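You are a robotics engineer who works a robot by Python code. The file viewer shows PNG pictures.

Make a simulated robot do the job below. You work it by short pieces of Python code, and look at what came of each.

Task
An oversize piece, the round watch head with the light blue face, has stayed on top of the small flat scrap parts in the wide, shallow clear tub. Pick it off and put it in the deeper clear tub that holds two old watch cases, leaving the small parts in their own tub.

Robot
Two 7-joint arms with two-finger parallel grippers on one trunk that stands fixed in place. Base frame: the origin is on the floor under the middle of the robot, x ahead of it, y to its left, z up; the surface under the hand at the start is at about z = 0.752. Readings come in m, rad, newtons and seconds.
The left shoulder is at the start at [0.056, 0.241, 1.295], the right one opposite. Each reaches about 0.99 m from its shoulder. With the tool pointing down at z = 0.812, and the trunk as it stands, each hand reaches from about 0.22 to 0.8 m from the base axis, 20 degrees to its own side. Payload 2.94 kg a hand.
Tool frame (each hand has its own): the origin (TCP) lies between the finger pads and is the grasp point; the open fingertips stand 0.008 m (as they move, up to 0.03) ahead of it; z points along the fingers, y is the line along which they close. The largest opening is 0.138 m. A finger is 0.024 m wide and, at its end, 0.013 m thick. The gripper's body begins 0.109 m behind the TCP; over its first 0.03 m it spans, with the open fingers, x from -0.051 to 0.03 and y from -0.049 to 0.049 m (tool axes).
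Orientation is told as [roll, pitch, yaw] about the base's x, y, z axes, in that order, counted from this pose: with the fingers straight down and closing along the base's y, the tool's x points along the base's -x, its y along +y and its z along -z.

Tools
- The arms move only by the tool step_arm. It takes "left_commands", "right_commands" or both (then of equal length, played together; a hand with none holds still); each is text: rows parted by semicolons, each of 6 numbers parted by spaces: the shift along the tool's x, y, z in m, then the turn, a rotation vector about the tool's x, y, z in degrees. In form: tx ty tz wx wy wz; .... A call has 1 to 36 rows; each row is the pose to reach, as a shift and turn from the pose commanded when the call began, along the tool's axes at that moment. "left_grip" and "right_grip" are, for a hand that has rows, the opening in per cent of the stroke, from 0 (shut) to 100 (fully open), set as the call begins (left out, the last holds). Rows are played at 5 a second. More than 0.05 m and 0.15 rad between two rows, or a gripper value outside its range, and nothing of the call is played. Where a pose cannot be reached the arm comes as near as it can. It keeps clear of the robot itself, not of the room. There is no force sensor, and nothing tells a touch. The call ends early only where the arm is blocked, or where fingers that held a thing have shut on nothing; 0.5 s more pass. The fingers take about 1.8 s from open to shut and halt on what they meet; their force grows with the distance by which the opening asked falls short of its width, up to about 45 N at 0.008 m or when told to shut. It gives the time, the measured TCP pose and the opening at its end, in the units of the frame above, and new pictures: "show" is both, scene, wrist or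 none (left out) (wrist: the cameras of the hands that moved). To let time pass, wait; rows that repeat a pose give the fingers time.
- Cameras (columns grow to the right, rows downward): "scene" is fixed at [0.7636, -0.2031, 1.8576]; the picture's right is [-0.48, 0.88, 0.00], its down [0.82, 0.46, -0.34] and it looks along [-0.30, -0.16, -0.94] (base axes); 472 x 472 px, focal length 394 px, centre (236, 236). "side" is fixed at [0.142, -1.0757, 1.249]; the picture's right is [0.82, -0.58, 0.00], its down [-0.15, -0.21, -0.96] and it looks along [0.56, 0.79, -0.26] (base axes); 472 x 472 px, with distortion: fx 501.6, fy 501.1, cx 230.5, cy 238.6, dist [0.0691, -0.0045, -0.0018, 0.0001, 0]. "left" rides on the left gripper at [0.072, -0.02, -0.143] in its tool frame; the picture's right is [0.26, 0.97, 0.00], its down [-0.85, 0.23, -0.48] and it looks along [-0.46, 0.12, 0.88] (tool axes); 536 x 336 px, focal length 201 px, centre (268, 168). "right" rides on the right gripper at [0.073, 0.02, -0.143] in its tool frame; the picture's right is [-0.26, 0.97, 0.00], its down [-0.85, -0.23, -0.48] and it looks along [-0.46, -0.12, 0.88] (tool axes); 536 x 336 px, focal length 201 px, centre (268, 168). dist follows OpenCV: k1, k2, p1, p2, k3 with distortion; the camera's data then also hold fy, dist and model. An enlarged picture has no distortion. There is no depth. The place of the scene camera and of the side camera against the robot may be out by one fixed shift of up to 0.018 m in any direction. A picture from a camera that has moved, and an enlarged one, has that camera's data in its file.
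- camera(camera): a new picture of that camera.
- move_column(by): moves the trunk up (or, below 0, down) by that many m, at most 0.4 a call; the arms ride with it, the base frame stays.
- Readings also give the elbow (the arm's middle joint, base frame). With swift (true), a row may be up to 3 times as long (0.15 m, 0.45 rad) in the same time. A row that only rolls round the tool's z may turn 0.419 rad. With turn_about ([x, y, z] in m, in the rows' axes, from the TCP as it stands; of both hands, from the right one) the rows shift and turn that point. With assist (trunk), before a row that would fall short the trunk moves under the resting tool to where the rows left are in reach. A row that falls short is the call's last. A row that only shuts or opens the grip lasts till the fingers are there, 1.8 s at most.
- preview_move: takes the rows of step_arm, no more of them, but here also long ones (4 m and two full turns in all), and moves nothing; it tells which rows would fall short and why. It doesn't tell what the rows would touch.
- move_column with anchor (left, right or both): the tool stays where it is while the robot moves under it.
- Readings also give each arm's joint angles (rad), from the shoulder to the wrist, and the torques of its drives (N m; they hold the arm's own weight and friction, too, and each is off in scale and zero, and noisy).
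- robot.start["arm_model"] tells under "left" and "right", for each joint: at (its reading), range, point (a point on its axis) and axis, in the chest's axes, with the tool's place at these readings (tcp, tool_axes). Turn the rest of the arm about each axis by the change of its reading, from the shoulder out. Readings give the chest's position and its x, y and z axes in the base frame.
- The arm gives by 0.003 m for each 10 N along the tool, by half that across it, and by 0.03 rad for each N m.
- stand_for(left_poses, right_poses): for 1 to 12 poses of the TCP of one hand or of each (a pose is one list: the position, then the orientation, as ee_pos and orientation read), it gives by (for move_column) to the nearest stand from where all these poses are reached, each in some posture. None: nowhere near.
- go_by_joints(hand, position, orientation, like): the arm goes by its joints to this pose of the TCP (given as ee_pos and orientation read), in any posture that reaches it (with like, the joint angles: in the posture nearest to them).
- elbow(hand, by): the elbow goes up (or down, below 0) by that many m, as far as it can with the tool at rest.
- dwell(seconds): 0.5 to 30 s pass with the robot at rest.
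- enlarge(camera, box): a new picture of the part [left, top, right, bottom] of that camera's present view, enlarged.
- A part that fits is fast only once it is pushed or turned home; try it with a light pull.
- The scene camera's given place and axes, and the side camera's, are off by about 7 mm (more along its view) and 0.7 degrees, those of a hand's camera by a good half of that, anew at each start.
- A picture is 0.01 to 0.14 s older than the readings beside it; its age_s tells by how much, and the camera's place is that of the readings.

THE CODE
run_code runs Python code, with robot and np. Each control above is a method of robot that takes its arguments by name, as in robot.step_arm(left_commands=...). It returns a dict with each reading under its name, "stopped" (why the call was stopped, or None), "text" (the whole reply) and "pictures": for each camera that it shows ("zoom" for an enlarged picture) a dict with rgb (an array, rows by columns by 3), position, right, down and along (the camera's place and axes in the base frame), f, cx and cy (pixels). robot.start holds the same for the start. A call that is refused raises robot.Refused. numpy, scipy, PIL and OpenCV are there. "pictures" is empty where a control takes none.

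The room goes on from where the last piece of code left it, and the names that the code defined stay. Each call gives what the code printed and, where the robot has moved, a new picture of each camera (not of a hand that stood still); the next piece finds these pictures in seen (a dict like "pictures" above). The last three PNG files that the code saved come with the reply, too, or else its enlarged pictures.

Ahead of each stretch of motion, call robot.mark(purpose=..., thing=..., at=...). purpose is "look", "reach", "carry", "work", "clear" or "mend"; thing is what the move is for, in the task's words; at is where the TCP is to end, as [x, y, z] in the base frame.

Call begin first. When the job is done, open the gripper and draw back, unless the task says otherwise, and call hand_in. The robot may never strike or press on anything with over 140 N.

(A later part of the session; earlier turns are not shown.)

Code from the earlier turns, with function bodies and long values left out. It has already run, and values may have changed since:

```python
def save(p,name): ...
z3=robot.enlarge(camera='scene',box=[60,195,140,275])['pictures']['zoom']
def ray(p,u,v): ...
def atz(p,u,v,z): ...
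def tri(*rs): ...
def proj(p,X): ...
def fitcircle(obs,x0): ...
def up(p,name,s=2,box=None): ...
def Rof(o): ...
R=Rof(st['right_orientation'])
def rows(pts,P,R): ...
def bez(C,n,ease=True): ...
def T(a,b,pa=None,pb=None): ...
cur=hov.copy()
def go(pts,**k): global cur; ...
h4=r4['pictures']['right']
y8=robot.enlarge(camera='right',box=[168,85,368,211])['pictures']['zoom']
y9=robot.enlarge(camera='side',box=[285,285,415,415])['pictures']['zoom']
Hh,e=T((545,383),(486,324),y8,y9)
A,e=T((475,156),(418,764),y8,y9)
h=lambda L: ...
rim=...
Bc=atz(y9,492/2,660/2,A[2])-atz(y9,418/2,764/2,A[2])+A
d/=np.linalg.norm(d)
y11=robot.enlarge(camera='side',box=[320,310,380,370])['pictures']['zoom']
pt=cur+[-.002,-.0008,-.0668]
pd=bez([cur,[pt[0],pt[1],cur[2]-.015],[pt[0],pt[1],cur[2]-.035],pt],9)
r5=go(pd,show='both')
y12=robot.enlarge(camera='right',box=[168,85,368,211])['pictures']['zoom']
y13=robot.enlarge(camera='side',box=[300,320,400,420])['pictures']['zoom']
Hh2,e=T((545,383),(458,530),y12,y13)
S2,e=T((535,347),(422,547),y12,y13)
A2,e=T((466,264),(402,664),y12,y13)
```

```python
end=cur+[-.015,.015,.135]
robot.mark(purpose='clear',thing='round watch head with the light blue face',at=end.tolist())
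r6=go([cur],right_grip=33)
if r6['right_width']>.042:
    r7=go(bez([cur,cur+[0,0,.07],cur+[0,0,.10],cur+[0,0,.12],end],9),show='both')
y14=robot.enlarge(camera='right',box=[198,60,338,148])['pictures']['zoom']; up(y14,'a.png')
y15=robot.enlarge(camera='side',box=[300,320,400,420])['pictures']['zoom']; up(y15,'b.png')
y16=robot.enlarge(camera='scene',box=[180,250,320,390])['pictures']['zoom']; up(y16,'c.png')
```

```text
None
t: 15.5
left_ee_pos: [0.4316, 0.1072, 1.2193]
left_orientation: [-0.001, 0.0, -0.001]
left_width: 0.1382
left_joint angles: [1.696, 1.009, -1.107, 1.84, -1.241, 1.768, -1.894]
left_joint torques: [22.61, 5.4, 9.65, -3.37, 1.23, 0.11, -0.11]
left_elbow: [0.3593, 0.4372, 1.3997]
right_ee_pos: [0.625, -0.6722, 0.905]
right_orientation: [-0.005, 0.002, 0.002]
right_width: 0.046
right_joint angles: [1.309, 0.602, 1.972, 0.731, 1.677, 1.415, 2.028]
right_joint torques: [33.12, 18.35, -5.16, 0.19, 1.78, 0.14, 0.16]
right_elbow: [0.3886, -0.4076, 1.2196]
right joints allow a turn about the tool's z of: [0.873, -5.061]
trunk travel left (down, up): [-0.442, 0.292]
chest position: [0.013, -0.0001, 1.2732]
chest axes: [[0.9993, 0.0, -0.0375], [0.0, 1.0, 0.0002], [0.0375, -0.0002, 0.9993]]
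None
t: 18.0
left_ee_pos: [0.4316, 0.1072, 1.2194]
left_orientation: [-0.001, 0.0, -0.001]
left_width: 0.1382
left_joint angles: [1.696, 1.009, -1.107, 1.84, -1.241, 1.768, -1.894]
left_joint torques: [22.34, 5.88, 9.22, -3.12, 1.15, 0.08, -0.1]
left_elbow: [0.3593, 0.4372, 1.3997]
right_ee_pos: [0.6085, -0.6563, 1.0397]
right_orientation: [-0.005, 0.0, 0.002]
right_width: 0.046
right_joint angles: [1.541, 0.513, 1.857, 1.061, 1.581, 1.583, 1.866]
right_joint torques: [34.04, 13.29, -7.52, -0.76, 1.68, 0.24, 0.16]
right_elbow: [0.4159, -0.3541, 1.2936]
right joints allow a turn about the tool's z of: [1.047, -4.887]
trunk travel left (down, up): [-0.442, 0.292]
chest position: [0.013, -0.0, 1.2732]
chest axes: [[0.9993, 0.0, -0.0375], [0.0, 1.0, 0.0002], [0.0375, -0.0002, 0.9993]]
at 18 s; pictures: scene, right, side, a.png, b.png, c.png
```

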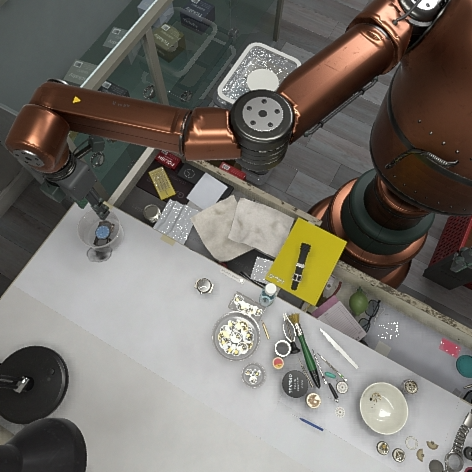

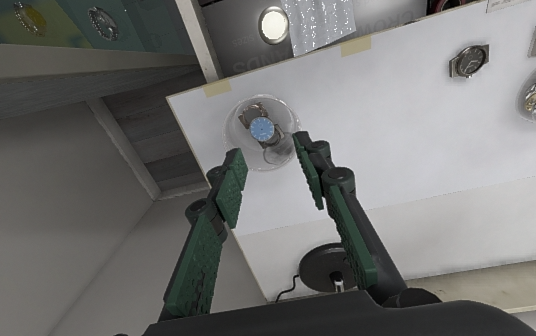

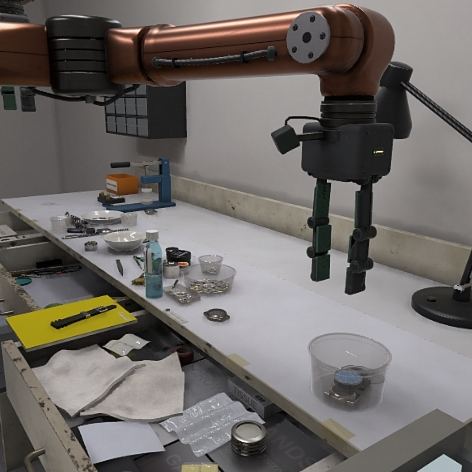

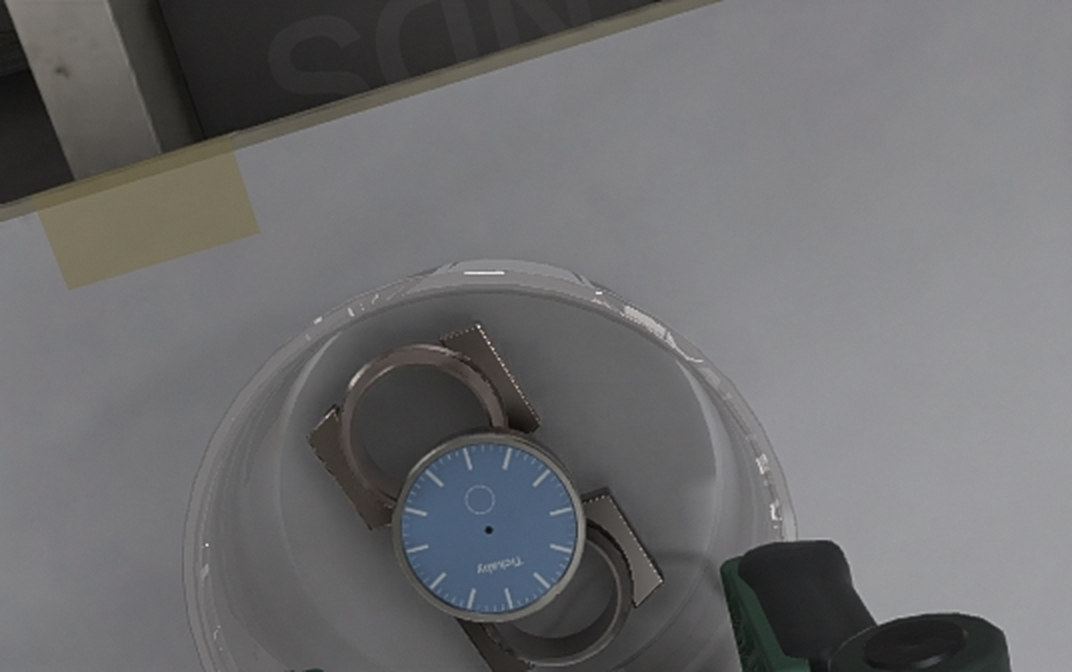

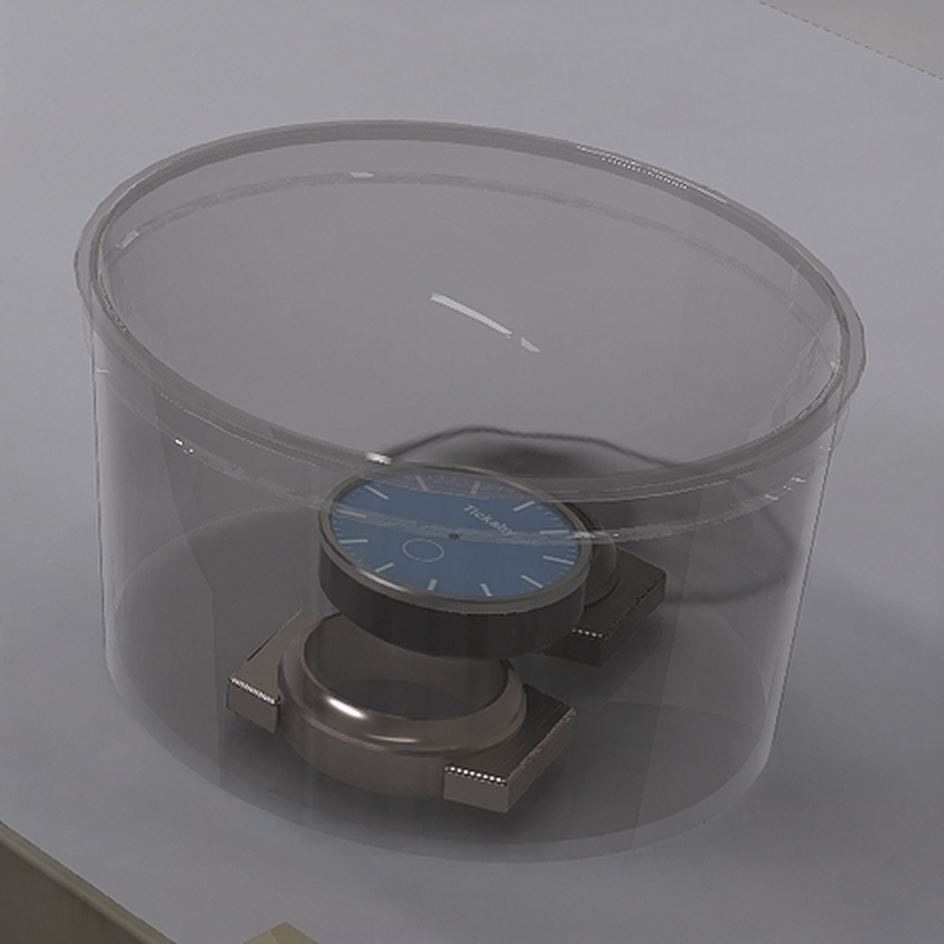

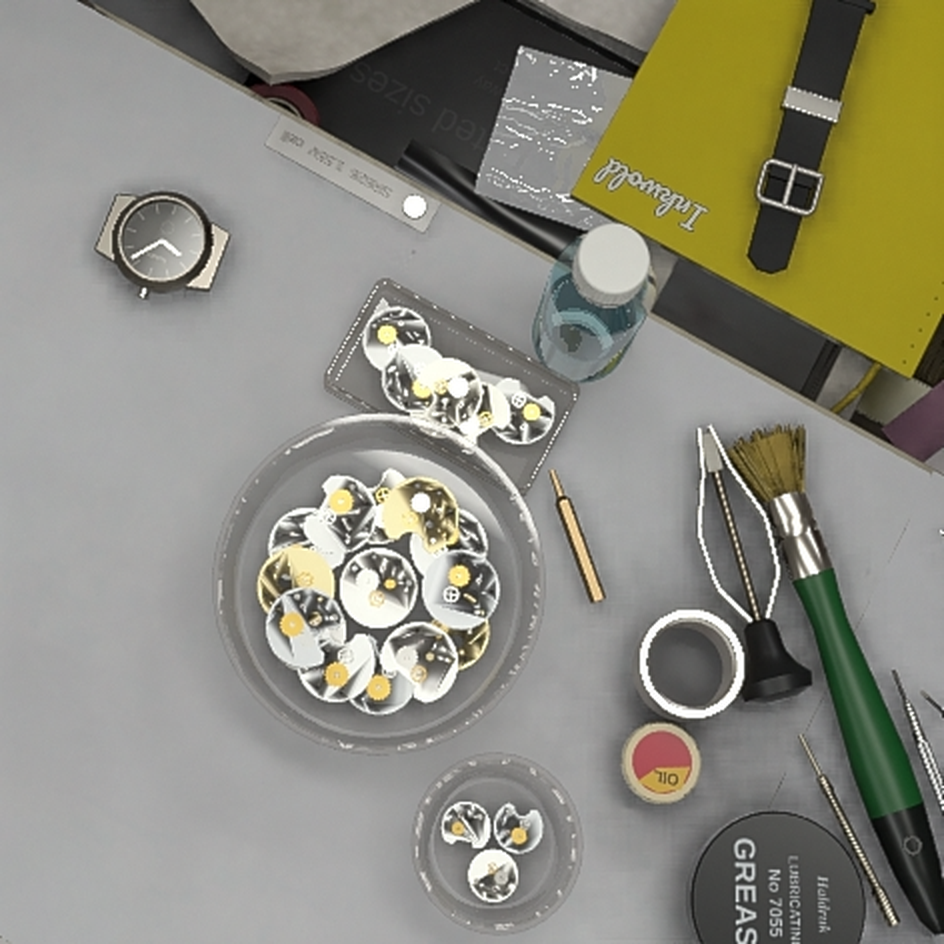

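Request:
hand_in()

```text
Handed in.
```

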